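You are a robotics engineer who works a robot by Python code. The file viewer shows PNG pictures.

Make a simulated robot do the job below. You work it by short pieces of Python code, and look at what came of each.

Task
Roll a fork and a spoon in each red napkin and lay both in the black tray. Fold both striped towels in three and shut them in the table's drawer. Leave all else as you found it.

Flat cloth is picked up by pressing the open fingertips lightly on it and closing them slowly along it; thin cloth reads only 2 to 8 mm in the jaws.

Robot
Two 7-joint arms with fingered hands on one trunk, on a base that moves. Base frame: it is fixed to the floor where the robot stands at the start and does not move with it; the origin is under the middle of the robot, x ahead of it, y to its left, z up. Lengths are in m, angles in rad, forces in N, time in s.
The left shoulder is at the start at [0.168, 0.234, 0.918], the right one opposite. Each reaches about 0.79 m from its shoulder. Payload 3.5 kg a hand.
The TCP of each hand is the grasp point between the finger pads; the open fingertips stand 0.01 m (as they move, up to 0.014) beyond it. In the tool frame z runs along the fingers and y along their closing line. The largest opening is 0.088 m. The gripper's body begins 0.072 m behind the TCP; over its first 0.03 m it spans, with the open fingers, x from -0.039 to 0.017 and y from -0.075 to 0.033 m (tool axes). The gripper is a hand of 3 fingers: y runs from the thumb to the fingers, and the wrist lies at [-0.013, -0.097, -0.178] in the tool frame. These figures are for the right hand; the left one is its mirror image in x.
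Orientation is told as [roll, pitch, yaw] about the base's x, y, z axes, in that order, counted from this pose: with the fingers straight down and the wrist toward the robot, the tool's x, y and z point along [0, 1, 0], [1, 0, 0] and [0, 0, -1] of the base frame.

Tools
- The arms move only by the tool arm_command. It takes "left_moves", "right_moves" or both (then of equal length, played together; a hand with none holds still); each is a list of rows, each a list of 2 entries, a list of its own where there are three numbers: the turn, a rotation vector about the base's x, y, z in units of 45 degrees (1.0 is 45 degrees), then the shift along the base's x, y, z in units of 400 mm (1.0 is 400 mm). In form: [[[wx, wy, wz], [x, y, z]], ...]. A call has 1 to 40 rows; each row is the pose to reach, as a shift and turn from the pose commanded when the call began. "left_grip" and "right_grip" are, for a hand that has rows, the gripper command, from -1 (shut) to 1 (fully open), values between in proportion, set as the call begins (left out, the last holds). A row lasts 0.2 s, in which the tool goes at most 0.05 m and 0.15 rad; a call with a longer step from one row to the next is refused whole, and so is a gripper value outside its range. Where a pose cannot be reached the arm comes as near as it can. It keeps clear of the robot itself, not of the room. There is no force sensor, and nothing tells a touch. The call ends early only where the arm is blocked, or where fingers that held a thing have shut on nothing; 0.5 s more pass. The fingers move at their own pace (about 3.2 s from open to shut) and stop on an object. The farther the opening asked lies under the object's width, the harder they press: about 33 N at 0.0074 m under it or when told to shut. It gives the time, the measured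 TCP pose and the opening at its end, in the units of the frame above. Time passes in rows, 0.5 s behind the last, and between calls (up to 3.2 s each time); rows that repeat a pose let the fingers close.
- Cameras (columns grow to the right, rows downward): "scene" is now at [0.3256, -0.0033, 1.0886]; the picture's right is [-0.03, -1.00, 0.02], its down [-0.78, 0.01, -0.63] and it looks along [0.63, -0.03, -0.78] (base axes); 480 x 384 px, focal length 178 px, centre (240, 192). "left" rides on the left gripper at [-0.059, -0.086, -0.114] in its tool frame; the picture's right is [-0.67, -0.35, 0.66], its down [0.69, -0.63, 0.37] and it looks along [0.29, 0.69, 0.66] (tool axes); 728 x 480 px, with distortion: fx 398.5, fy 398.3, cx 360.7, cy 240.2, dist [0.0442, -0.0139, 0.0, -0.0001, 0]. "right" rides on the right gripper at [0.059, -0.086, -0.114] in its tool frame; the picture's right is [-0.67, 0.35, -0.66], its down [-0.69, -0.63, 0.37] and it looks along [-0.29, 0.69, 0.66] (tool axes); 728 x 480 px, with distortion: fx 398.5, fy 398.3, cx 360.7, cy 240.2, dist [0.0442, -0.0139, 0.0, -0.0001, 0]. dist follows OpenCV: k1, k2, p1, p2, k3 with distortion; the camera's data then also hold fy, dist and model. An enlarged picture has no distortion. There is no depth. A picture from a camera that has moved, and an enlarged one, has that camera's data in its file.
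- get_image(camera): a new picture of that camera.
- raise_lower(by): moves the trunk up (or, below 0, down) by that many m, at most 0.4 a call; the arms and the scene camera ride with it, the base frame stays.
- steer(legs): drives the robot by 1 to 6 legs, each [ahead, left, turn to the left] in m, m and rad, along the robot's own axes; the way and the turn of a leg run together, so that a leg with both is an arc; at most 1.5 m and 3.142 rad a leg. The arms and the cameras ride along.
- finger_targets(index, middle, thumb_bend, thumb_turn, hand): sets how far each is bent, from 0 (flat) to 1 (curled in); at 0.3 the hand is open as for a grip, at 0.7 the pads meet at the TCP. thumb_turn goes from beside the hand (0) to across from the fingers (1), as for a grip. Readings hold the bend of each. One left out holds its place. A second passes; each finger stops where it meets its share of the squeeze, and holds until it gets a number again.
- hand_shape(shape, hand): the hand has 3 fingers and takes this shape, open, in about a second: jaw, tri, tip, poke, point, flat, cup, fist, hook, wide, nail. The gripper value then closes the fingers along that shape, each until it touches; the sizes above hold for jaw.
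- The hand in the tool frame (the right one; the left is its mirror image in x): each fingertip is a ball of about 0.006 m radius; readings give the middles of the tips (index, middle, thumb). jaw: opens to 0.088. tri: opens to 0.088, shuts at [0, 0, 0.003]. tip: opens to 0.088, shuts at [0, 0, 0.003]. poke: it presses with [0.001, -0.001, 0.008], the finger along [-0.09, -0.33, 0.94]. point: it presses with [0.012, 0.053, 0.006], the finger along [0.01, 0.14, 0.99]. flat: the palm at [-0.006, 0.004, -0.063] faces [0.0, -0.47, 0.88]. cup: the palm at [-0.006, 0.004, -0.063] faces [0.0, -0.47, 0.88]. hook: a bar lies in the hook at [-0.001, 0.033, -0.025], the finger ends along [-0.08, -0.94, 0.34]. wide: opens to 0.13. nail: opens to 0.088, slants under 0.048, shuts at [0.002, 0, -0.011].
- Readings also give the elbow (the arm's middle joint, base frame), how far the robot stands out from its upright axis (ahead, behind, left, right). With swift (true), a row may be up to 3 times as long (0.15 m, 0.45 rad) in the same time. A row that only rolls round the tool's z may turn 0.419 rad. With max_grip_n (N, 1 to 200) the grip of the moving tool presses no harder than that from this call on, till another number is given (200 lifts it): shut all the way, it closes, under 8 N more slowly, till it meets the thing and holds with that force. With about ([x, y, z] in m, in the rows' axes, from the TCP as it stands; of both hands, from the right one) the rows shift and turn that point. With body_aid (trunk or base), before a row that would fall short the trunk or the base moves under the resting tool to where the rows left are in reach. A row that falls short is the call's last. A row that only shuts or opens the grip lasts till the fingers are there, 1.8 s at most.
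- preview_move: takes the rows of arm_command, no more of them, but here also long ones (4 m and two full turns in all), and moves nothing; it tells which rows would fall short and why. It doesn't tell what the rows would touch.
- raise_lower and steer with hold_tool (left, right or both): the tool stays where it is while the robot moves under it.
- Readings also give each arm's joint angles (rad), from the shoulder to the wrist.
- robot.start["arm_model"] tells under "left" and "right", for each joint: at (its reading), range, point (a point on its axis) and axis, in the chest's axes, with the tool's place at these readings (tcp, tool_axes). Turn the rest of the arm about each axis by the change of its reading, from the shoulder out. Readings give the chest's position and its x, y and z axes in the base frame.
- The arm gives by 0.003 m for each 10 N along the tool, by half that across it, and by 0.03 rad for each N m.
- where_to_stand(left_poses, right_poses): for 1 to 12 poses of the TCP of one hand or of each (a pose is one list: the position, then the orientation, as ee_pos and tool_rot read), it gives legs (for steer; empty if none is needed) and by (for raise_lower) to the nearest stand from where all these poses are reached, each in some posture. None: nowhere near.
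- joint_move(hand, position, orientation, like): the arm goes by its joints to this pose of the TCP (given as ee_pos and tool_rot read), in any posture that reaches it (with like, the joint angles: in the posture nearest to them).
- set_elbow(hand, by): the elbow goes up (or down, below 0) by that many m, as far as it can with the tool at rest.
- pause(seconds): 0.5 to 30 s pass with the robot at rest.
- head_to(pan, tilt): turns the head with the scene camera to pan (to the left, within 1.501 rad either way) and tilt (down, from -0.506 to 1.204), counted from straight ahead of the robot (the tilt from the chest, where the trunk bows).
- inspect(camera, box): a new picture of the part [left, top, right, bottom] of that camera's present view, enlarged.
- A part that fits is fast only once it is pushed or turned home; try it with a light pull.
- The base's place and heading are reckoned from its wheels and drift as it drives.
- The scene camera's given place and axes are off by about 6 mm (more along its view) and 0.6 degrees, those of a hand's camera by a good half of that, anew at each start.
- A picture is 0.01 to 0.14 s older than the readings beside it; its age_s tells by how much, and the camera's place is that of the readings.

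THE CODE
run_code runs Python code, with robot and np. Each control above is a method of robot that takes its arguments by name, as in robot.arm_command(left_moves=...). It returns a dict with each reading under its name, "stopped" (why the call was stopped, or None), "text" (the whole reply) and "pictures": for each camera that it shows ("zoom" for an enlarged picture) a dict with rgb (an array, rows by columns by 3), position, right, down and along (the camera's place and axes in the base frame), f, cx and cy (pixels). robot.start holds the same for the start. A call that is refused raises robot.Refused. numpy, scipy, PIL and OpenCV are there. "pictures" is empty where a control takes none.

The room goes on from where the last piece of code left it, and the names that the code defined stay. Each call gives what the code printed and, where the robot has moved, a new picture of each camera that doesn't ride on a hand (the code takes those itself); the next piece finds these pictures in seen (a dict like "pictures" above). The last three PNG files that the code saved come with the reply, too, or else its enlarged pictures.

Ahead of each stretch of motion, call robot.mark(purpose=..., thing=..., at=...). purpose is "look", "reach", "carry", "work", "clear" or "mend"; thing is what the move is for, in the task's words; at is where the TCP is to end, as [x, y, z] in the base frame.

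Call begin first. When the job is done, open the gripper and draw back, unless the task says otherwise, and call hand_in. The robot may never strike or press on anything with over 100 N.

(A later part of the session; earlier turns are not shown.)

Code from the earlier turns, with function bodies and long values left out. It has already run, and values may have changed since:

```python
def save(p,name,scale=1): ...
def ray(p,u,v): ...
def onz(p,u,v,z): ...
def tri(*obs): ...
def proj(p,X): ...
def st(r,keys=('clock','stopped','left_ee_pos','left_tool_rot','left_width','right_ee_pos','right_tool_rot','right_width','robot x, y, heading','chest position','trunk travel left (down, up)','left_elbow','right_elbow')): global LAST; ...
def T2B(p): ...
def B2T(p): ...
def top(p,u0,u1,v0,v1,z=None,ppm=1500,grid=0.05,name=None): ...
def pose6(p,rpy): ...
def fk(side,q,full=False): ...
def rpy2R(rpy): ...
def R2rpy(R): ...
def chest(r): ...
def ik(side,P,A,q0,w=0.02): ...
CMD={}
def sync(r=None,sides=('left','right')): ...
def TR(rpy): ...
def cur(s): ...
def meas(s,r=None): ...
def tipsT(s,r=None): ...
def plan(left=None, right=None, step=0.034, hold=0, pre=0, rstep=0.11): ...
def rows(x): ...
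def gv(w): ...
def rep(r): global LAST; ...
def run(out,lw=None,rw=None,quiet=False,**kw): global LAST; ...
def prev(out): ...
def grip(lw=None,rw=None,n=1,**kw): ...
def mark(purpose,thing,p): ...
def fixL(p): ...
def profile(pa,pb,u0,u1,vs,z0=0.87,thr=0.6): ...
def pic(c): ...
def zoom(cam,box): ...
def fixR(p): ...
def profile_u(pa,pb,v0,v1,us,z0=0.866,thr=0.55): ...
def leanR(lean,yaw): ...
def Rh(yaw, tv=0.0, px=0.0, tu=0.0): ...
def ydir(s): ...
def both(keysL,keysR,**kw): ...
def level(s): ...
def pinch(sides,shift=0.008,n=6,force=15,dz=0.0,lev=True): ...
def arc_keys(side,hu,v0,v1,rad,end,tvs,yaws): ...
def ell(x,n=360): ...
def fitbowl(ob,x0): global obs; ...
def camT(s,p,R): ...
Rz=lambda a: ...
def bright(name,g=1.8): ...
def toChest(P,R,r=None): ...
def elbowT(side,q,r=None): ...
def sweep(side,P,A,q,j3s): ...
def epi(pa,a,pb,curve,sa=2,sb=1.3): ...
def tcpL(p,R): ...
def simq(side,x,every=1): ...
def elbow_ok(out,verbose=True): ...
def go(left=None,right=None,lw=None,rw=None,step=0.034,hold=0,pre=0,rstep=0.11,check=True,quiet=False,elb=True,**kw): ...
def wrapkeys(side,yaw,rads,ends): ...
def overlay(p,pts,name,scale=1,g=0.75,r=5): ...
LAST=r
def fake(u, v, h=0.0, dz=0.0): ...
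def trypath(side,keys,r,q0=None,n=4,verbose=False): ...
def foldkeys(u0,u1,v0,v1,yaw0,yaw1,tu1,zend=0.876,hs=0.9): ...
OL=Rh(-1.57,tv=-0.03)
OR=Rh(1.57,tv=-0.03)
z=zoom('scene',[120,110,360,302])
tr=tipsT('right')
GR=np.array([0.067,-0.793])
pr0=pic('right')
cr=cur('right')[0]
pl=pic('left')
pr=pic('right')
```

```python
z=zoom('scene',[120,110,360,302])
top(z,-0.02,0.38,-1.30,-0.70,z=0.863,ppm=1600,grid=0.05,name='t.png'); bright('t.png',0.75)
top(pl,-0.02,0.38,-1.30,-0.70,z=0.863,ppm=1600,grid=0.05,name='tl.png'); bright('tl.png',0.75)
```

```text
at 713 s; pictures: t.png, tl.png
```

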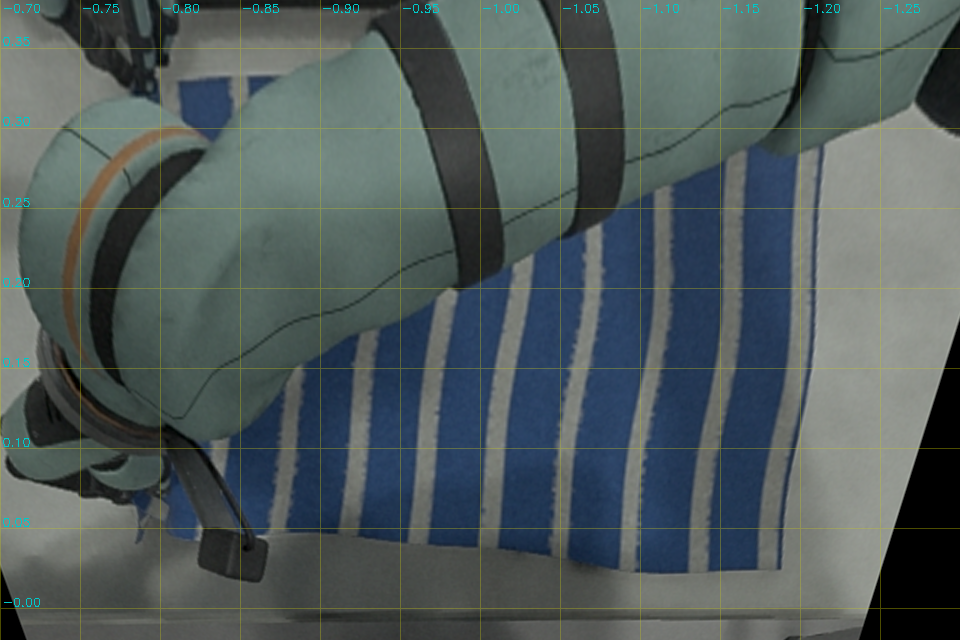

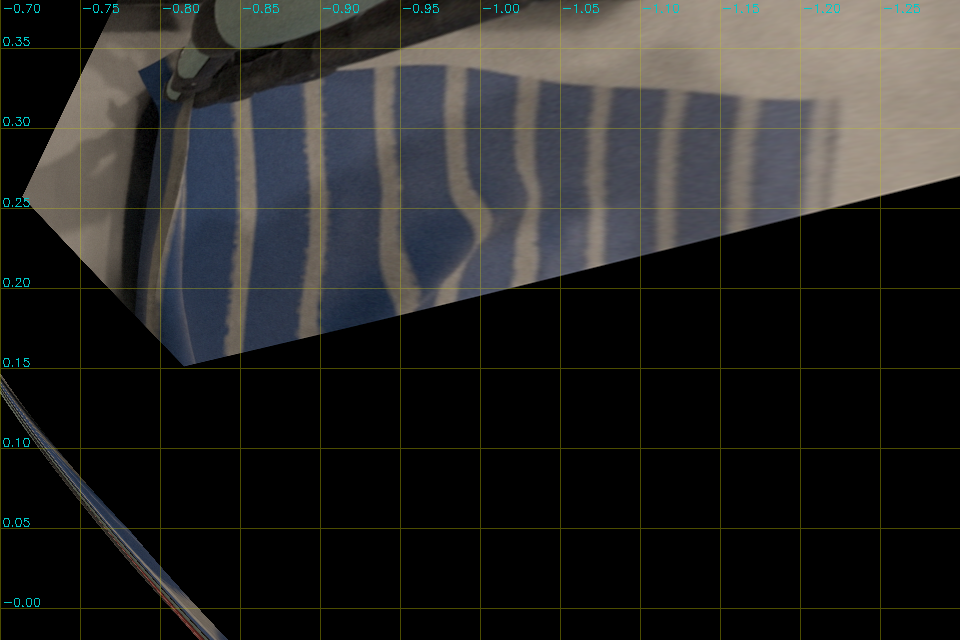

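```python
mark('work','striped towel',[0.315,-0.98,0.878])
go(left=[([0.311,-0.762,0.888],OL)],right=[([0.068,-0.790,0.888],OR)],step=0.012,quiet=True)
pl=pic('left'); pr=pic('right')
z=zoom('scene',[120,110,360,302])
top(z,-0.02,0.38,-1.30,-0.70,z=0.863,ppm=1600,grid=0.05,name='t.png'); bright('t.png',0.75)
top(pl,-0.02,0.38,-1.30,-0.70,z=0.863,ppm=1600,grid=0.05,name='tl.png'); bright('tl.png',0.75)
overlay(pr,[],'r.png')
```

```text
4 rows: every row is in reach
at 715 s; pictures: scene, t.png, tl.png, r.png
```

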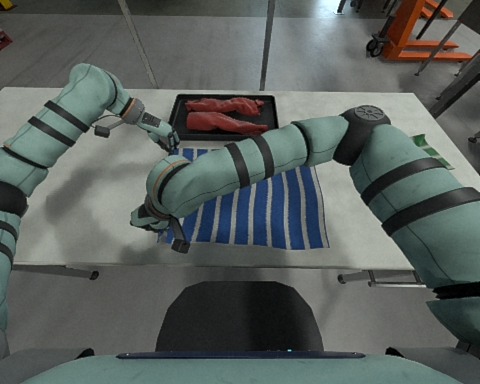

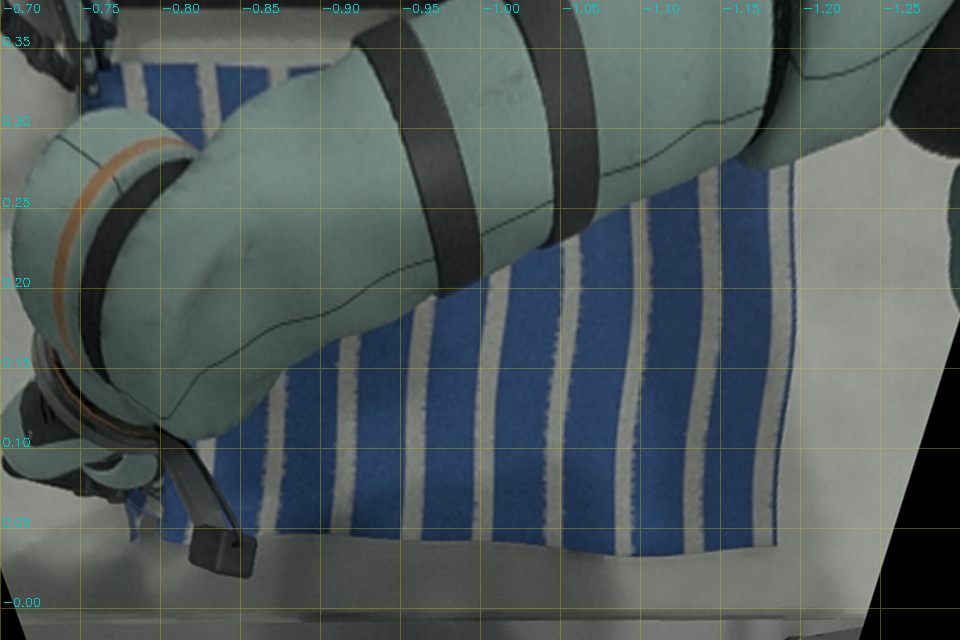

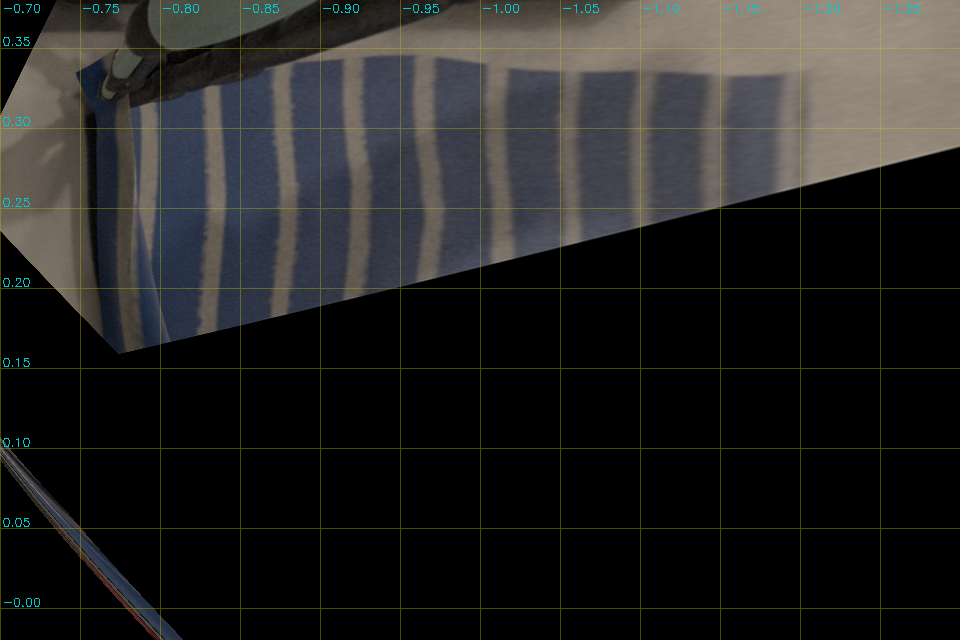

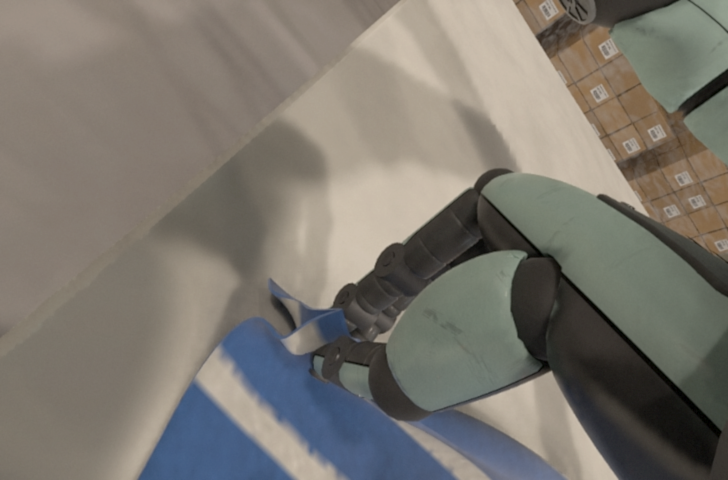

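```python
def arcv(u0,u1,hv,sg,r0,r1,yaw,tu1,tv1=-0.03,zend=0.878,angs=(35,65,95,125,152)):
    ks=[]
    for a in angs:
        f=a/180; t=np.radians(a); r=r0+(r1-r0)*f
        ks.append(([u0+(u1-u0)*f,hv-sg*r*np.cos(t),0.870+0.93*r*np.sin(t)],Rh(yaw,tv=-0.03+(tv1+0.03)*f,tu=tu1*f**1.3)))
    ks.append(([u1,hv+sg*r1,zend],Rh(yaw,tv=tv1,tu=tu1)))
    return ks
KL=arcv(0.311,0.312,-0.882,-1,0.116,0.103,-1.57,0.5)
KR=arcv(0.068,0.071,-0.870,-1,0.080,0.070,1.57,0.5,tv1=0.05)
print([np.round(k[0],3).tolist() for k in KL]); print([np.round(k[0],3).tolist() for k in KR])
go(left=KL,right=KR,step=0.025)
pl=pic('left'); pr=pic('right')
overlay(pl,[],'l.png'); overlay(pr,[],'r.png')
z=zoom('scene',[140,120,340,280]); save(z,'z.png',2)
```

```text
[[0.311, -0.789, 0.931], [0.311, -0.835, 0.964], [0.312, -0.892, 0.971], [0.312, -0.943, 0.951], [0.312, -0.975, 0.916], [0.312, -0.985, 0.878]]
[[0.069, -0.806, 0.912], [0.069, -0.838, 0.934], [0.07, -0.877, 0.939], [0.07, -0.912, 0.926], [0.071, -0.933, 0.901], [0.071, -0.94, 0.878]]
13 rows: every row is in reach
left elbow clearance 0.101 at [ 0.069 -0.551  1.027] end q [ 1.58  0.35 -1.1   1.14  1.97 -1.82  0.03] min|j6| 1.73
right elbow clearance 0.081 at [ 0.082 -1.396  1.007] end q [ 1.11  0.95 -1.25  2.34  1.21 -0.46  0.19] min|j6| 0.46
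t 718.7 stopped None 
  left: [ 0.3124 -0.9862  0.8779] [ 0.03   0.497 -1.567] w=0.0 err=[ 0.5436 -1.1001 -0.1   ] 
  right: [ 0.0716 -0.9421  0.8788] [ 0.049 -0.504  1.566] w=0.0 err=[ 0.8153 -2.0489  0.8   ]
  NOTE ["left joints allow a turn about the tool's z of: [0.524, -2.443]", "right joints allow a turn about the tool's z of: [0.698, 0.0]"]
  elbows [ 0.151 -0.75   1.069] [ 0.08  -1.399  1.004]
at 719 s; pictures: scene, l.png, r.png, z.png
```

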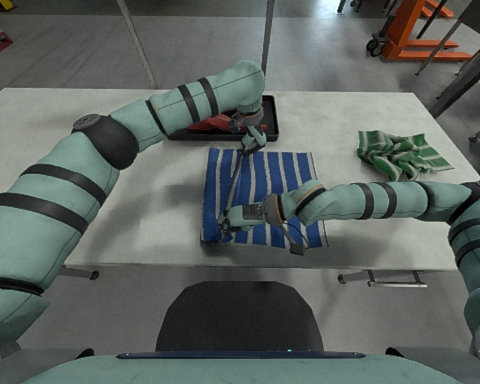

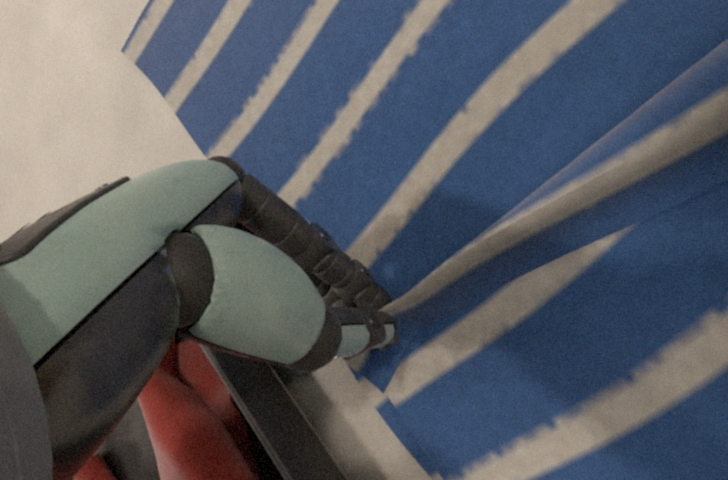

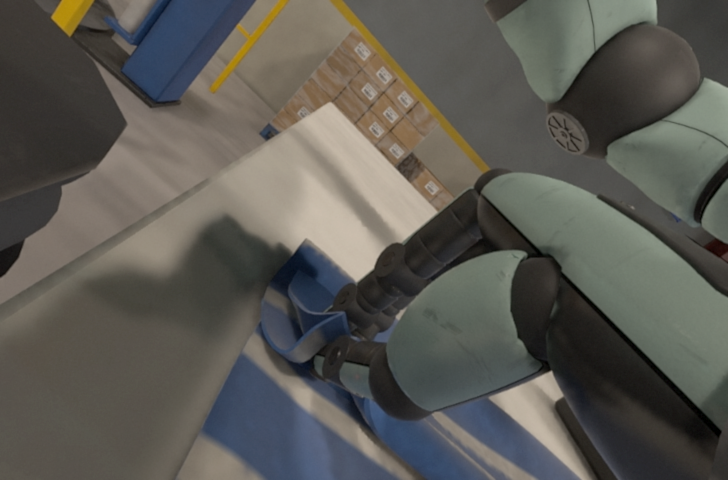

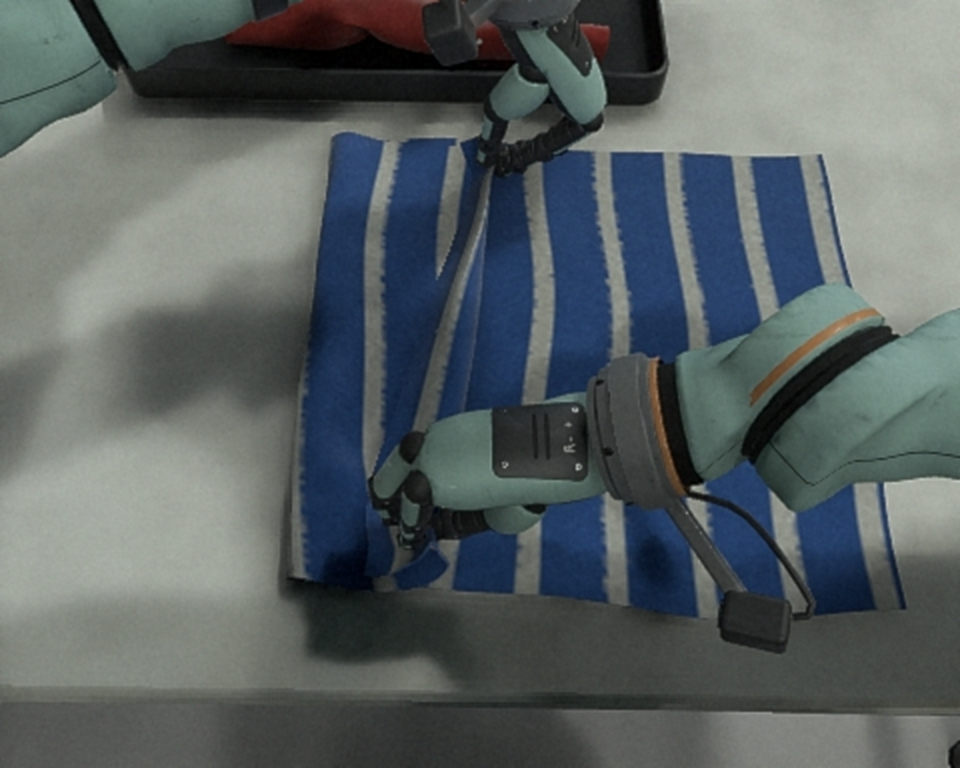

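```python
go(left=[([0.312,-0.992,0.878],Rh(-1.57,tv=-0.03,tu=0.25)),([0.312,-1.005,0.877],Rh(-1.57,tv=-0.03,tu=0.0))],
   right=[([0.071,-0.948,0.878],Rh(1.57,tv=0.03,tu=0.25)),([0.071,-0.962,0.877],Rh(1.57,tv=0.03,tu=0.0))],lw=0.03,rw=0.03,pre=2,quiet=True)
pl=pic('left'); pr=pic('right')
print(tipsT('left'),tipsT('right'))
overlay(pl,[],'l.png'); overlay(pr,[],'r.png')
z=zoom('scene',[140,120,340,280]); save(z,'z.png',2)
```

```text
7 rows: every row is in reach
[[ 0.3089 -1.0267  0.8727]
 [ 0.3233 -1.0264  0.8739]
 [ 0.3134 -0.9844  0.8748]] [[ 0.0653 -0.9411  0.874 ]
 [ 0.0793 -0.941   0.872 ]
 [ 0.0706 -0.9835  0.8744]]
at 722 s; pictures: scene, l.png, r.png, z.png
```

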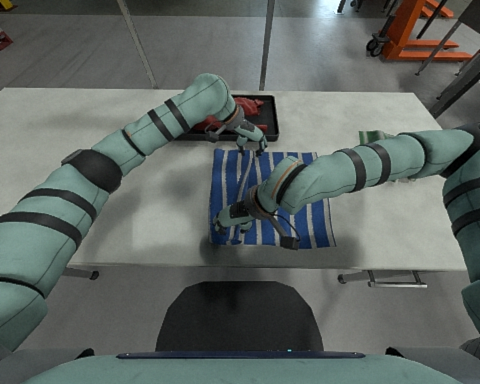

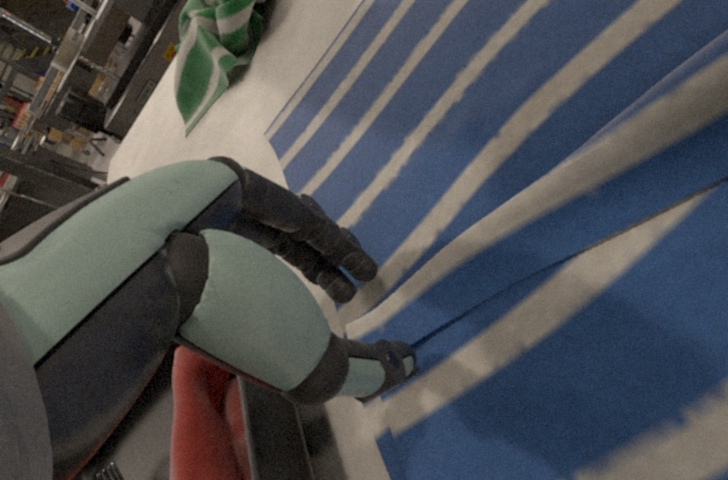

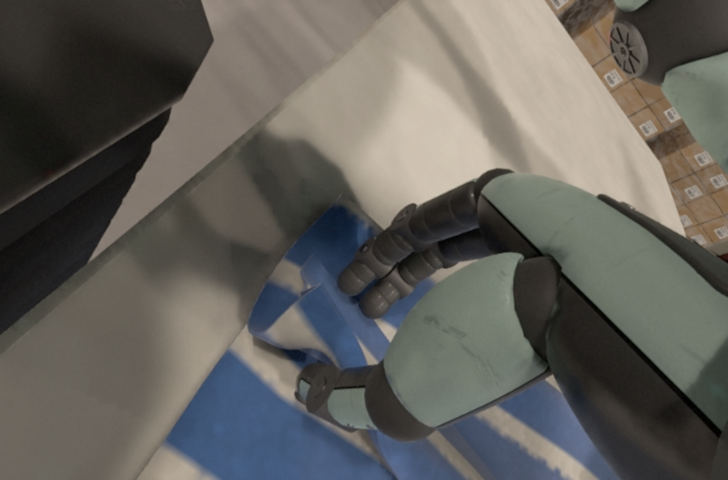

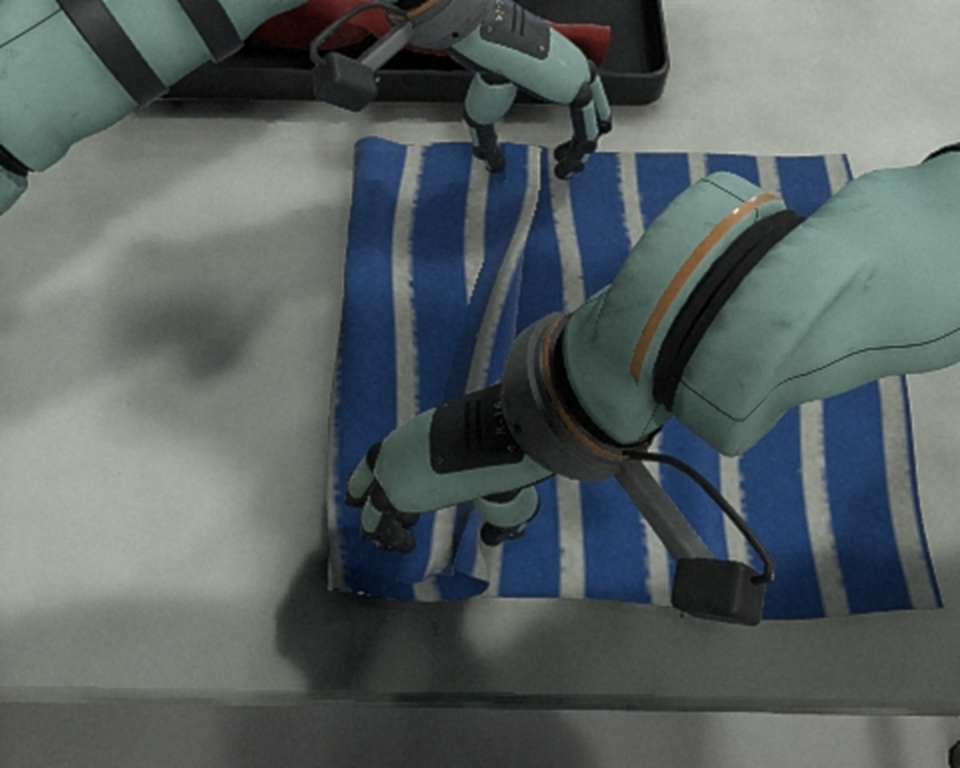

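```python
z1=zoom('right',[200,200,440,440]); save(z1,'z1.png',1); bright('z1.png',0.7)
z2=zoom('left',[290,240,530,460]); save(z2,'z2.png',1); bright('z2.png',0.7)
z=zoom('scene',[195,140,285,255]); save(z,'z.png',2); bright('z.png',0.7)
```

```text
at 722 s; pictures: z1.png, z2.png, z.png
```

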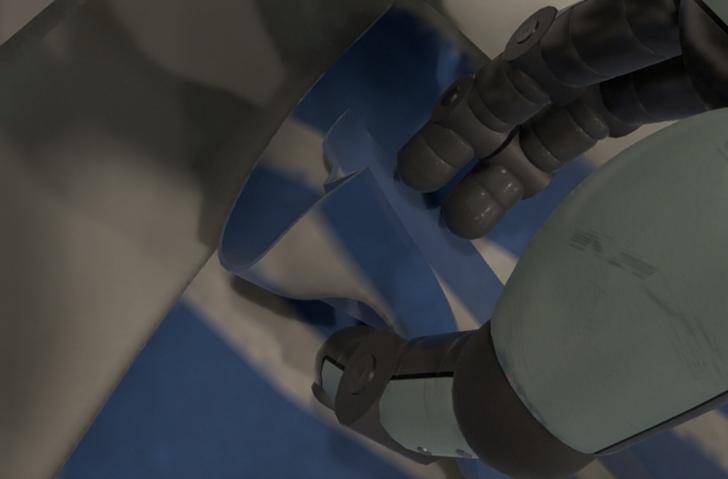

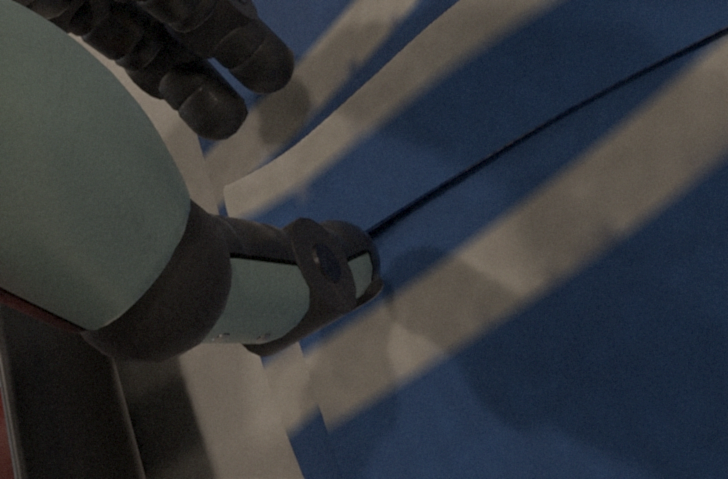

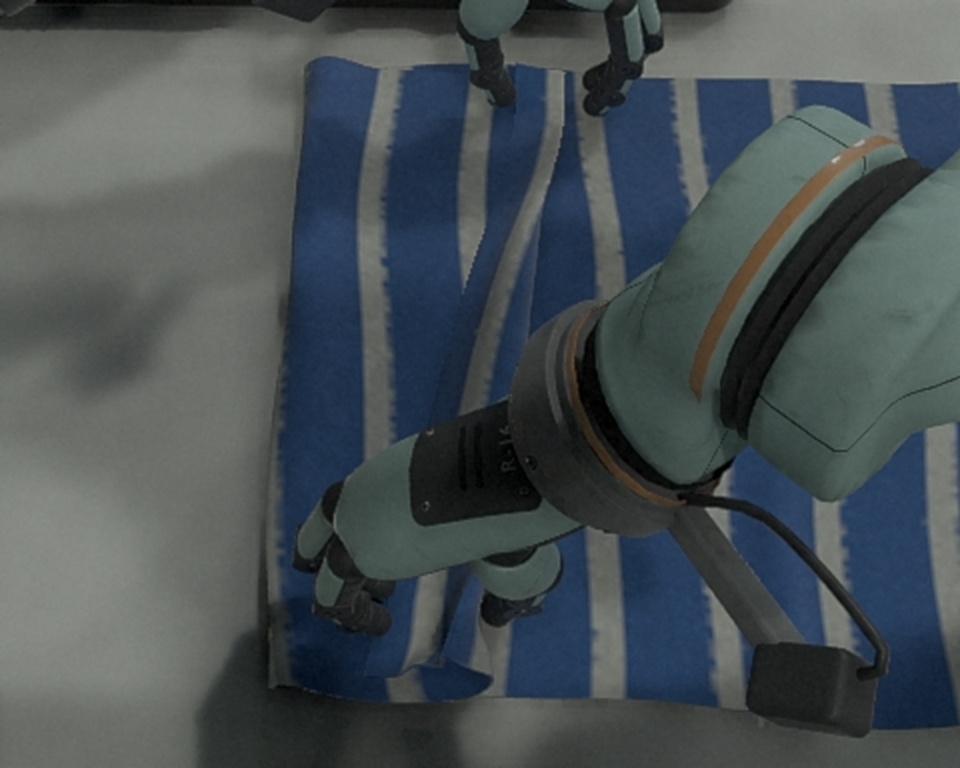

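```python
for (bu,bv) in [(-0.233,-0.984),(-0.27,-1.03)]:
    r=fake(bu,bv); print('STAND',bu,bv)
    KL=[(cur('left')[0],CMD['left'][1]),([0.2,-1.05,0.95],Rh(-1.3)),([0.065,-1.172,0.867],Rh(-1.1)),([0.07,-1.05,1.05],Rh(-1.4)),([0.17,bv+0.12,1.33],Rh(-1.7,tv=-0.3)),([0.04,bv+0.12,1.14],Rh(-1.9,tv=-0.1)),([0.19,bv+0.12,0.99],Rh(-1.9)),([0.07,bv+0.12,0.875],Rh(-1.9))]
    KR=[(cur('right')[0],CMD['right'][1]),([0.15,-1.15,0.95],Rh(1.7)),([0.312,-1.19,0.867],Rh(1.9)),([0.29,-1.14,1.05],Rh(1.5)),([0.17,bv-0.12,1.33],Rh(1.0,tv=-0.3)),([0.04,bv-0.12,1.14],Rh(0.9,tv=-0.1)),([0.19,bv-0.12,0.99],Rh(0.9)),([0.07,bv-0.12,0.875],Rh(0.9))]
    trypath('left',KL,r,verbose=True); trypath('right',KR,r,verbose=True)
```

```text
STAND -0.233 -0.984
   left [ 0.312 -1.005  0.877] err 0.000 0.00 elb [ 0.14 -0.69  1.01] margin 0.91 j2 [ 1.31  0.51 -0.85  1.36  1.91 -1.46 -0.22]
   left [ 0.2  -1.05  0.95] err 0.000 0.00 elb [ 0.15 -0.68  1.05] margin 0.61 j4 [ 1.43  0.6  -0.94  1.91  1.71 -1.47  0.65]
   left [ 0.065 -1.172  0.867] err 0.000 0.00 elb [ 0.13 -0.81  1.  ] margin 0.53 j2 [ 1.41  0.13 -1.24  1.94  1.21 -1.65  1.41]
   left [ 0.07 -1.05  1.05] err 0.000 0.00 elb [ 0.16 -0.71  1.11] margin 0.29 j4 [ 1.64  0.57 -0.79  2.23  1.98 -1.71  1.11]
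   left [ 0.17  -0.864  1.33 ] err 0.009 0.08 elb [ 0.09 -0.61  1.26] margin 0.05 j5 [ 2.05  1.03 -0.53  1.53  2.81 -2.2   0.35]
   left [ 0.04  -0.864  1.14 ] err 0.010 0.05 elb [ 0.07 -0.54  1.16] margin 0.05 j5 [ 1.53  1.2  -0.36  2.32  2.81 -1.73  0.31]
   left [ 0.19  -0.864  0.99 ] err 0.000 0.00 elb [ 0.09 -0.56  1.04] margin 0.34 j5 [ 1.18  0.95 -0.55  1.92  2.53 -1.9  -0.1 ]
   left [ 0.07  -0.864  0.875] err 0.000 0.00 elb [ 0.   -0.53  0.95] margin 0.13 j4 [ 0.7   0.95 -0.51  2.39  2.13 -1.72 -0.07]
   right [ 0.071 -0.962  0.877] err 0.000 0.00 elb [ 0.13 -1.34  1.08] margin 0.20 j4 [ 1.5   0.81 -1.36  2.32  1.5  -1.02  0.6 ]
   right [ 0.15 -1.15  0.95] err 0.000 0.00 elb [ 0.01 -1.48  1.14] margin 0.33 j4 [ 1.35  1.45 -1.06  2.19  2.43 -1.2  -0.45]
   right [ 0.312 -1.19   0.867] err 0.000 0.00 elb [ 0.1  -1.4   1.07] margin 0.25 j5 [ 1.35  1.   -1.13  1.27  2.61 -1.65 -0.96]
   right [ 0.29 -1.14  1.05] err 0.000 0.00 elb [ 0.08 -1.42  1.17] margin 0.25 j5 [ 1.68  1.19 -1.13  1.58  2.61 -1.5  -0.3 ]
   right [ 0.17  -1.104  1.33 ] err 0.000 0.00 elb [-0.   -1.41  1.31] margin 0.30 j5 [ 2.42  1.32 -1.12  1.73  2.56 -1.68  0.63]
   right [ 0.04  -1.104  1.14 ] err 0.010 0.04 elb [ 0.11 -1.38  1.15] margin 0.05 j4 [ 1.61  0.95 -0.13  2.46  2.81 -2.4   1.88]
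   right [ 0.19  -1.104  0.99 ] err 0.000 0.00 elb [ 0.07 -1.31  0.92] margin 0.05 j6 [ 0.92  0.44 -0.07  2.28  2.29 -2.81  1.44]
   right [ 0.07  -1.104  0.875] err 0.034 0.16 elb [-0.06 -1.28  0.82] margin 0.05 j4 [ 0.43  0.25 -0.15  2.46  2.06 -2.81  1.2 ]
STAND -0.27 -1.03
   left [ 0.312 -1.005  0.877] err 0.000 0.00 elb [ 0.1  -0.73  1.01] margin 0.86 j5 [ 1.31  0.55 -0.79  1.22  2.   -1.53 -0.38]
   left [ 0.2  -1.05  0.95] err 0.000 0.00 elb [ 0.1  -0.69  1.05] margin 0.66 j4 [ 1.37  0.7  -0.88  1.85  1.8  -1.46  0.47]
   left [ 0.065 -1.172  0.867] err 0.000 0.00 elb [ 0.1  -0.81  0.99] margin 0.49 j4 [ 1.33  0.29 -1.17  2.02  1.24 -1.62  1.27]
   left [ 0.07 -1.05  1.05] err 0.000 0.00 elb [ 0.11 -0.7   1.11] margin 0.29 j4 [ 1.55  0.74 -0.73  2.22  2.06 -1.67  0.91]
   left [ 0.17 -0.91  1.33] err 0.005 0.05 elb [ 0.06 -0.68  1.26] margin 0.05 j5 [ 2.05  0.96 -0.54  1.37  2.81 -2.3   0.3 ]
   left [ 0.04 -0.91  1.14] err 0.006 0.03 elb [ 0.03 -0.59  1.16] margin 0.05 j5 [ 1.53  1.19 -0.43  2.21  2.81 -1.79  0.22]
   left [ 0.19 -0.91  0.99] err 0.000 0.00 elb [ 0.06 -0.62  1.05] margin 0.33 j5 [ 1.24  0.91 -0.59  1.76  2.54 -1.94 -0.18]
   left [ 0.07  -0.91   0.875] err 0.000 0.00 elb [-0.02 -0.58  0.96] margin 0.26 j4 [ 0.77  0.94 -0.53  2.25  2.17 -1.73 -0.15]
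   right [ 0.071 -0.962  0.877] err 0.000 0.00 elb [ 0.11 -1.34  1.08] margin 0.42 j4 [ 1.54  0.66 -1.34  2.09  1.58 -1.02  0.49]
   right [ 0.15 -1.15  0.95] err 0.000 0.00 elb [ 0.02 -1.49  1.12] margin 0.48 j4 [ 1.41  1.23 -1.07  2.04  2.35 -1.26 -0.33]
   right [ 0.312 -1.19   0.867] err 0.000 0.00 elb [ 0.09 -1.39  1.06] margin 0.28 j5 [ 1.41  0.79 -1.09  1.02  2.58 -1.72 -0.93]
   right [ 0.29 -1.14  1.05] err 0.000 0.00 elb [ 0.08 -1.41  1.16] margin 0.31 j5 [ 1.72  0.99 -1.12  1.38  2.55 -1.54 -0.28]
   right [ 0.17 -1.15  1.33] err 0.000 0.00 elb [-0.02 -1.44  1.31] margin 0.35 j5 [ 2.37  1.26 -1.11  1.62  2.51 -1.68  0.55]
   right [ 0.04 -1.15  1.14] err 0.000 0.00 elb [-0.03 -1.51  1.22] margin 0.05 j4 [ 1.82  1.47 -0.63  2.46  2.4  -1.56  1.15]
   right [ 0.19 -1.15  0.99] err 0.000 0.00 elb [ 0.02 -1.49  1.11] margin 0.36 j4 [ 1.33  1.2  -0.82  2.16  1.85 -1.38  0.76]
   right [ 0.07  -1.15   0.875] err 0.015 0.07 elb [-0.09 -1.31  0.82] margin 0.05 j4 [ 0.44  0.19 -0.11  2.46  1.95 -2.81  1.11]
at 722 s; pictures: none, as the robot has not moved
```

```python
for (bu,bv) in [(-0.305,-1.02)]:
    r=fake(bu,bv); print('STAND',bu,bv)
    KL=[(cur('left')[0],CMD['left'][1]),([0.2,-1.05,0.95],Rh(-1.2)),([0.068,-1.172,0.867],Rh(-0.7)),([0.09,-1.05,1.05],Rh(-1.1)),([0.22,bv+0.12,1.33],Rh(-1.4,tv=-0.4)),([0.08,bv+0.12,1.14],Rh(-1.5,tv=-0.1)),([0.24,bv+0.12,0.99],Rh(-1.6)),([0.12,bv+0.12,0.875],Rh(-1.8))]
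    KR=[(cur('right')[0],CMD['right'][1]),([0.15,-1.15,0.95],Rh(1.7)),([0.312,-1.19,0.867],Rh(1.85)),([0.29,-1.14,1.05],Rh(1.5)),([0.22,bv-0.12,1.33],Rh(0.9,tv=-0.4)),([0.08,bv-0.12,1.14],Rh(0.9,tv=-0.1)),([0.24,bv-0.12,0.99],Rh(0.7)),([0.12,bv-0.12,0.875],Rh(0.6))]
    trypath('left',KL,r,verbose=True); trypath('right',KR,r,verbose=True)
```

```text
STAND -0.305 -1.02
   left [ 0.312 -1.005  0.877] err 0.000 0.00 elb [ 0.08 -0.76  1.03] margin 0.83 j2 [ 1.4   0.43 -0.77  0.93  2.02 -1.56 -0.51]
   left [ 0.2  -1.05  0.95] err 0.000 0.00 elb [ 0.07 -0.7   1.05] margin 0.79 j4 [ 1.4   0.64 -0.88  1.72  1.75 -1.45  0.49]
   left [ 0.068 -1.172  0.867] err 0.000 0.00 elb [ 0.06 -0.82  1.  ] margin 0.61 j4 [ 1.4   0.22 -1.2   1.91  1.21 -1.82  1.72]
   left [ 0.09 -1.05  1.05] err 0.000 0.00 elb [ 0.08 -0.7   1.1 ] margin 0.41 j4 [ 1.54  0.67 -0.73  2.1   1.93 -1.81  1.15]
   left [ 0.22 -0.9   1.33] err 0.000 0.00 elb [ 0.05 -0.7   1.25] margin 0.45 j5 [ 2.01  0.82 -0.42  1.19  2.41 -2.28  0.28]
   left [ 0.08 -0.9   1.14] err 0.000 0.00 elb [ 0.02 -0.6   1.12] margin 0.27 j5 [ 1.44  1.05 -0.33  2.07  2.59 -1.98  0.57]
   left [ 0.24 -0.9   0.99] err 0.000 0.00 elb [ 0.05 -0.67  1.02] margin 0.57 j5 [ 1.24  0.68 -0.38  1.46  2.29 -2.12 -0.  ]
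   left [ 0.12  -0.9    0.875] err 0.000 0.00 elb [-0.03 -0.63  0.92] margin 0.57 j4 [ 0.8   0.68 -0.36  1.94  2.19 -2.06 -0.08]
   right [ 0.071 -0.962  0.877] err 0.000 0.00 elb [ 0.07 -1.34  1.07] margin 0.52 j4 [ 1.51  0.69 -1.3   2.    1.7  -1.02  0.32]
   right [ 0.15 -1.15  0.95] err 0.000 0.00 elb [-0.   -1.47  1.11] margin 0.45 j5 [ 1.4   1.18 -1.04  1.88  2.41 -1.35 -0.4 ]
   right [ 0.312 -1.19   0.867] err 0.000 0.00 elb [ 0.07 -1.34  1.06] margin 0.27 j5 [ 1.47  0.66 -1.06  0.7   2.59 -1.83 -1.  ]
   right [ 0.29 -1.14  1.05] err 0.000 0.00 elb [ 0.06 -1.38  1.16] margin 0.28 j5 [ 1.73  0.9  -1.1   1.15  2.58 -1.65 -0.35]
   right [ 0.22 -1.14  1.33] err 0.000 0.00 elb [-0.03 -1.41  1.3 ] margin 0.60 j5 [ 2.28  1.16 -1.11  1.46  2.26 -1.56  0.44]
   right [ 0.08 -1.14  1.14] err 0.000 0.00 elb [-0.08 -1.49  1.25] margin 0.24 j4 [ 2.09  1.5  -1.16  2.28  2.25 -1.3   0.82]
   right [ 0.24 -1.14  0.99] err 0.000 0.00 elb [ 0.01 -1.45  1.18] margin 0.64 j4 [ 1.74  1.18 -1.35  1.87  1.79 -1.08  0.75]
   right [ 0.12  -1.14   0.875] err 0.000 0.00 elb [-0.01 -1.48  1.12] margin 0.14 j4 [ 1.46  1.24 -1.41  2.37  1.15 -1.15  1.42]
at 722 s; pictures: none, as the robot has not moved
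```

```python
mark('mend','striped towel',[0.312,-1.19,0.868])
go(left=[([0.312,-1.008,0.905],Rh(-1.55)),([0.26,-1.02,0.95],Rh(-1.3))],right=[([0.071,-0.966,0.905],Rh(1.57,tv=0.03)),([0.13,-1.07,0.95],Rh(1.6)),([0.28,-1.18,0.95],Rh(1.7))][0:1]+[([0.2,-1.16,0.95],Rh(1.7))],lw=0.042,rw=0.042,step=0.04)
r=robot.steer(legs=[[-0.07,-0.035,-0.015]]); LAST=r; sync(); print(r['stopped'],r['robot x, y, heading'],B2T([*r['robot x, y, heading'][:2],0]))
print(cur('left'),cur('right'))
pl=pic('left'); pr=pic('right')
z=zoom('scene',[150,110,370,286]); save(z,'z.png',2)
top(z,-0.02,0.38,-1.32,-0.80,z=0.863,ppm=1800,grid=0.05,name='t.png'); bright('t.png',0.75)
```

```text
8 rows: every row is in reach
left elbow clearance 0.099 at [ 0.138 -0.698  1.025] end q [ 1.43  0.6  -0.9   1.69  1.81 -1.45  0.38] min|j6| 1.45
right elbow clearance 0.175 at [ 0.136 -1.345  1.101] end q [ 1.32  1.39 -1.02  2.    2.49 -1.32 -0.51] min|j6| 1.01
t 724.1 stopped None 
  left: [ 0.2609 -1.0214  0.9499] [ 0.004 -0.002 -1.3  ] w=0.0406 err=[ 1.084  -1.2645 -0.1   ] 
  right: [ 0.2003 -1.1607  0.9498] [-0.002 -0.007  1.702] w=0.041 err=[ 0.4231 -0.7044 -0.2   ]
  NOTE ["left joints allow a turn about the tool's z of: [1.396, -2.269]", "right joints allow a turn about the tool's z of: [2.269, -0.698]"]
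  elbows [ 0.139 -0.667  1.054] [ 0.028 -1.468  1.137]
None [0.2804, 0.3138, 0.127] [-0.2999 -1.017   0.    ]
(array([ 0.1915, -1.064 ,  0.9495]), array([ 0.002,  0.   , -1.314])) (array([ 0.1283, -1.2024,  0.9491]), array([ 0.   , -0.003,  1.686]))
at 726 s; pictures: scene, z.png, t.png
```

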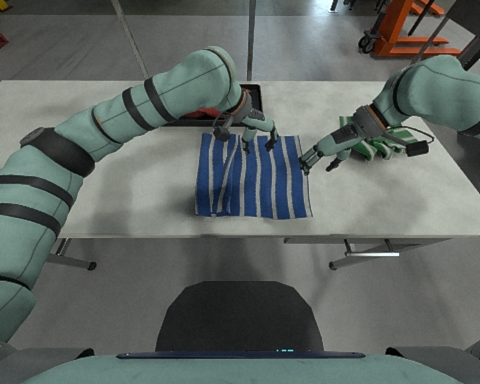

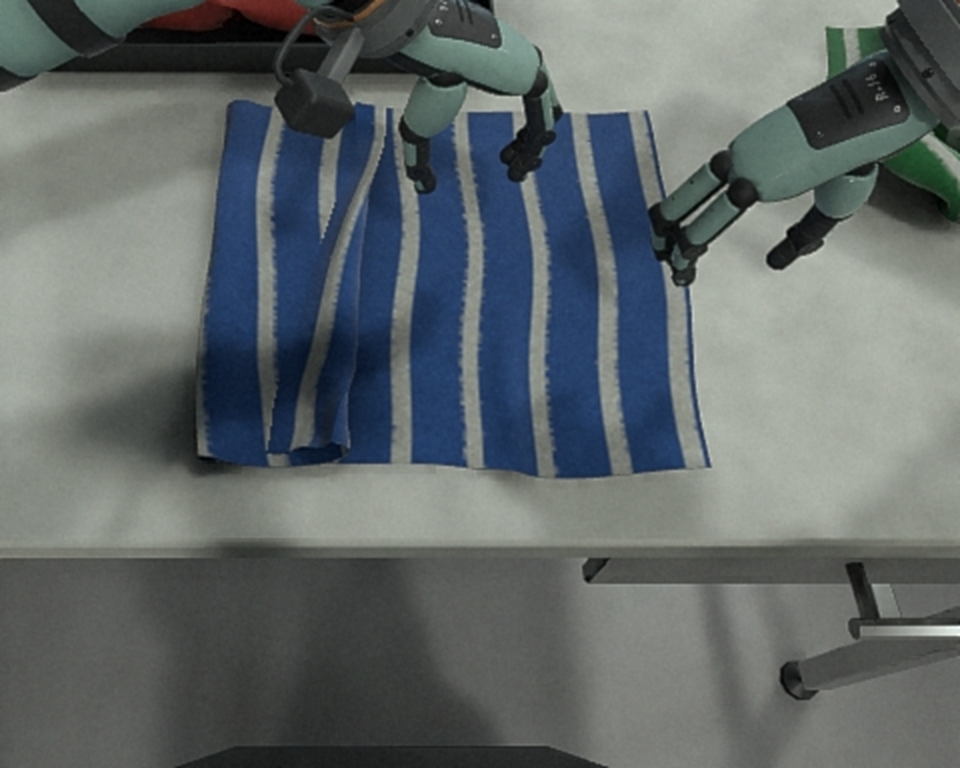

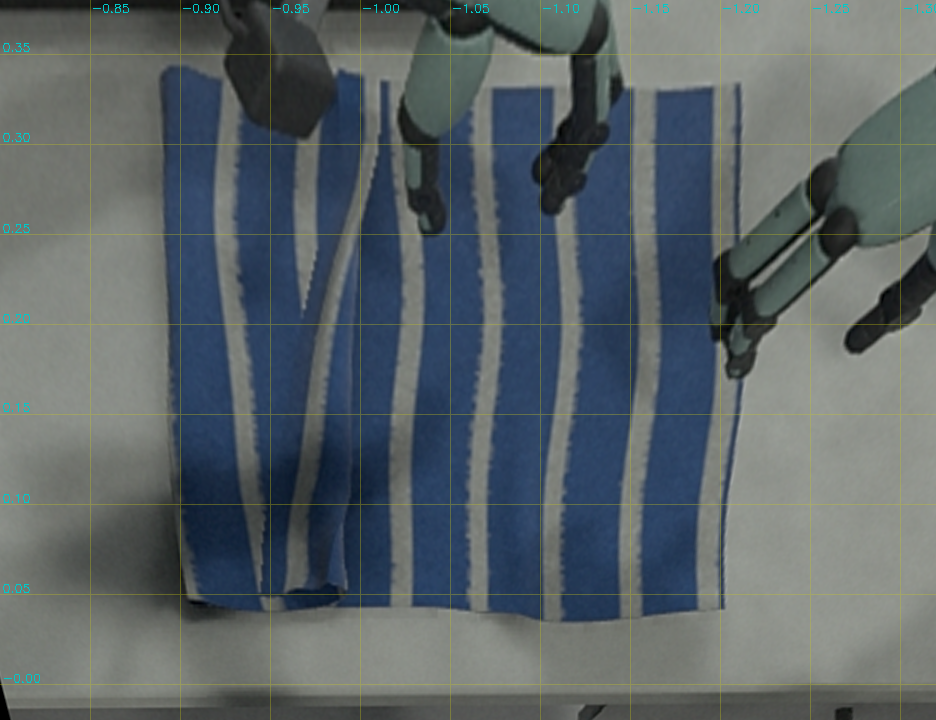

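```python
GL=np.array([0.068,-1.170]); GR=np.array([0.309,-1.175])
OL=Rh(-0.75,tv=-0.02,tu=0.0); OR=Rh(1.88,tv=-0.03)
go(left=[([0.11,-1.09,0.94],Rh(-1.05)),([*GL,0.893],OL)],right=[([0.25,-1.2,0.94],Rh(1.8)),([*GR,0.893],OR)],lw=0.042,rw=0.042,step=0.035)
pl=pic('left'); pr=pic('right')
tl=tipsT('left'); tr=tipsT('right'); print(tl,tr)
pts=[[*t[:2],0.863] for t in tl]+[[*t[:2],0.863] for t in tr]
overlay(pl,pts,'l.png'); overlay(pr,pts,'r.png')
```

```text
7 rows: every row is in reach
left elbow clearance 0.107 at [ 0.076 -0.819  1.033] end q [ 1.51  0.25 -1.22  1.94  1.28 -1.77  1.71] min|j6| 1.43
right elbow clearance 0.156 at [ 0.073 -1.355  1.082] end q [ 1.51  0.74 -1.14  0.86  2.64 -1.76 -0.97] min|j6| 1.36
t 727.6 stopped None 
  left: [ 0.0673 -1.1697  0.8932] [ 0.014 -0.014 -0.754] w=0.0406 err=[-0.6963  0.1761  0.2   ] 
  right: [ 0.3091 -1.1746  0.8927] [-0.023  0.007  1.878] w=0.041 err=[ 0.0219  0.3891 -0.3   ]
  NOTE ["left joints allow a turn about the tool's z of: [2.618, -0.873]", "right joints allow a turn about the tool's z of: [3.665, -0.349]"]
  elbows [ 0.081 -0.819  1.051] [ 0.072 -1.36   1.081]
[[ 0.0841 -1.1919  0.8902]
 [ 0.093  -1.1822  0.8899]
 [ 0.0468 -1.1503  0.8914]] [[ 0.296  -1.1504  0.8895]
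 [ 0.3105 -1.1465  0.889 ]
 [ 0.317  -1.2015  0.8912]]
at 728 s; pictures: scene, l.png, r.png
```

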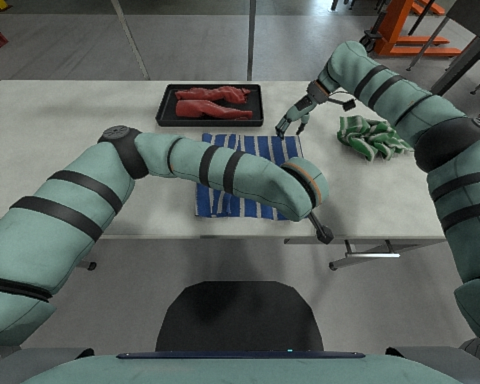

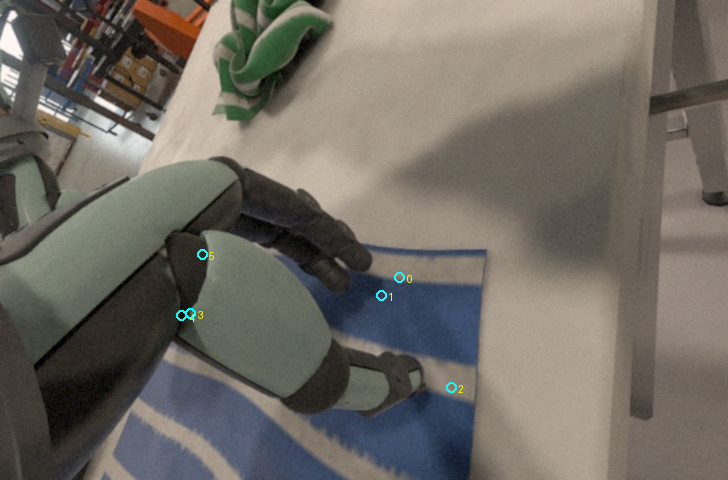

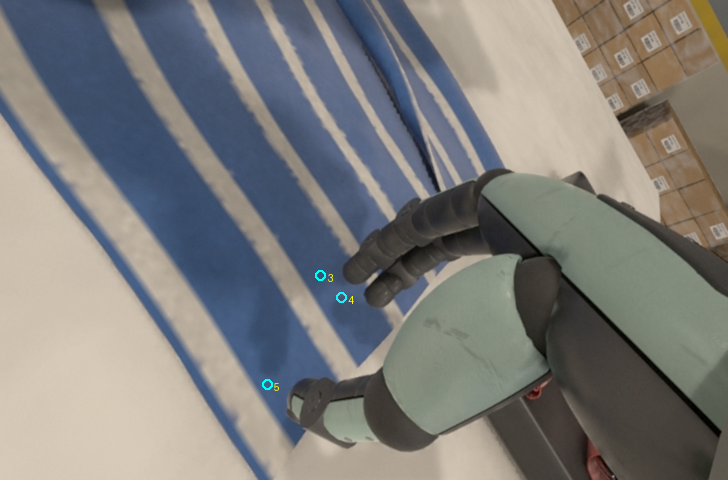

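```python
GL=np.array([0.070,-1.173]); GR=np.array([0.311,-1.183])
go(left=[([*GL,0.867],OL)],right=[([*GR,0.867],OR)],step=0.014,quiet=True)
print(tipsT('left'),tipsT('right'))
pinch(['left','right'],shift=0.004,force=15,n=7)
cl=cur('left')[0]; cr=cur('right')[0]; print(cl,cr)
try:
    go(left=[([cl[0],cl[1]+0.006,0.897],OL)],right=[([cr[0]-0.002,cr[1]+0.004,0.897],OR)],step=0.012)
except Exception as e: print(e)
print(LAST['left_fingertips'],LAST['right_fingertips'])
pl=pic('left'); pr=pic('right')
overlay(pl,[],'l.png'); overlay(pr,[],'r.png')
```

```text
2 rows: every row is in reach
[[ 0.0855 -1.1947  0.8676]
 [ 0.0945 -1.1841  0.8676]
 [ 0.0494 -1.1544  0.8681]] [[ 0.2975 -1.1573  0.8676]
 [ 0.3118 -1.155   0.8677]
 [ 0.3185 -1.2084  0.869 ]]
t 730.6 stopped None 
  left: [ 0.0717 -1.1759  0.8711] [ 0.012 -0.026 -0.747] w=0.0 err=[-1.2473 -0.3002  4.1   ] 
  right: [ 0.3097 -1.179   0.8715] [-0.035 -0.007  1.878] w=0.0 err=[-0.137   0.1611  4.5   ]
  NOTE ["left joints allow a turn about the tool's z of: [2.618, -0.873]", "right joints allow a turn about the tool's z of: [3.665, -0.349]"]
left [[-0.0056, 0.0007, 0.0029], [0.0097, 0.0018, 0.0032], [0.0012, -0.0098, 0.0027]] [0.71, 0.71, 0.7, 1.0]
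right [[0.0047, 0.0021, 0.0027], [-0.0091, -0.0002, 0.0039], [-0.0004, -0.011, 0.0029]] [0.71, 0.71, 0.68, 1.0]
[ 0.0729 -1.1757  0.867 ] [ 0.3098 -1.1792  0.867 ]
3 rows: every row is in reach
left elbow clearance 0.11 at [ 0.075 -0.819  1.036] end q [ 1.56  0.28 -1.25  1.92  1.29 -1.7   1.7 ] min|j6| 1.67
right elbow clearance 0.136 at [ 0.07  -1.349  1.062] end q [ 1.47  0.72 -1.01  0.86  2.56 -1.83 -0.91] min|j6| 1.82
t 732.7 stopped None 
  left: [ 0.0731 -1.1696  0.8977] [ 0.019 -0.017 -0.747] w=0.0 err=[0.1411 0.1395 0.7   ] 
  right: [ 0.3081 -1.1748  0.8978] [-0.028  0.01   1.878] w=0.0 err=[0.3088 0.417  0.8   ]
  NOTE ["left joints allow a turn about the tool's z of: [2.618, -0.873]", "right joints allow a turn about the tool's z of: [3.665, -0.349]"]
  elbows [ 0.081 -0.819  1.054] [ 0.07  -1.361  1.073]
[[-0.0056, 0.0013, 0.0032], [0.0097, 0.0018, 0.0032], [0.0016, -0.0043, 0.0003]] [[0.0056, 0.0007, 0.003], [-0.008, -0.001, 0.0043], [-0.0007, -0.0102, 0.003]]
at 733 s; pictures: scene, l.png, r.png
```

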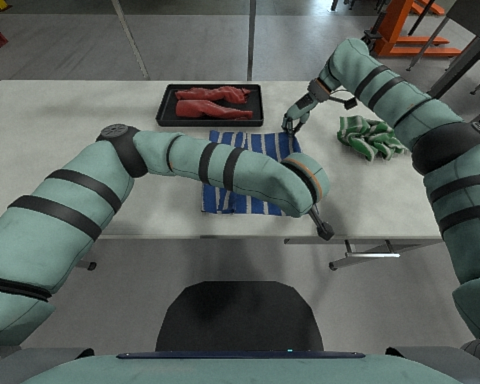

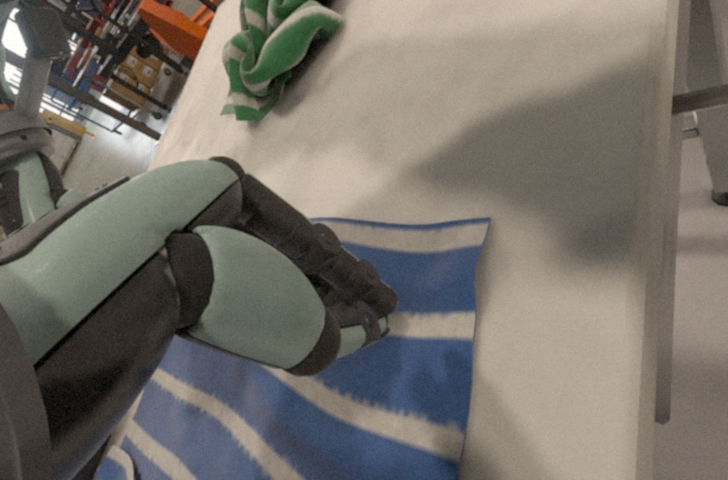

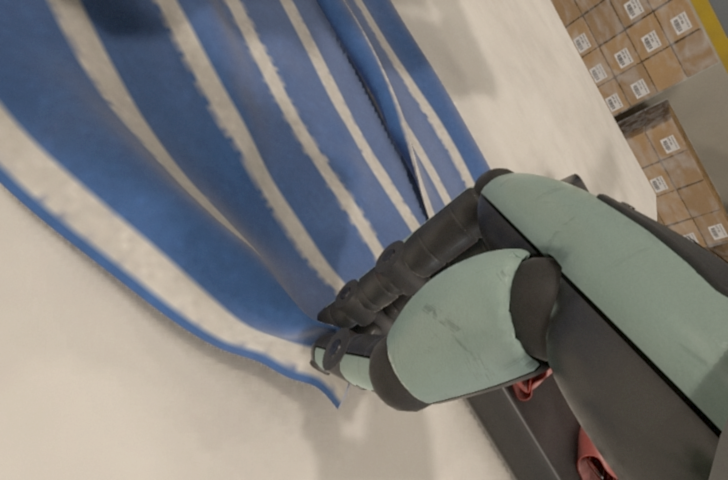

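```python
c=B2T(onz(pl,490,218,0.863)) if onz.__code__.co_argcount==4 else B2T(onz(pl,(490,218),0.863))
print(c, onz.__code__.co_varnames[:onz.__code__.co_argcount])
top(pl,0.0,0.16,-1.27,-1.10,z=0.863,ppm=4500,grid=0.02,name='tl.png'); bright('tl.png',0.75)
```

```text
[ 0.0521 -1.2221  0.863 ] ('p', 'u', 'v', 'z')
at 733 s; pictures: tl.png
```

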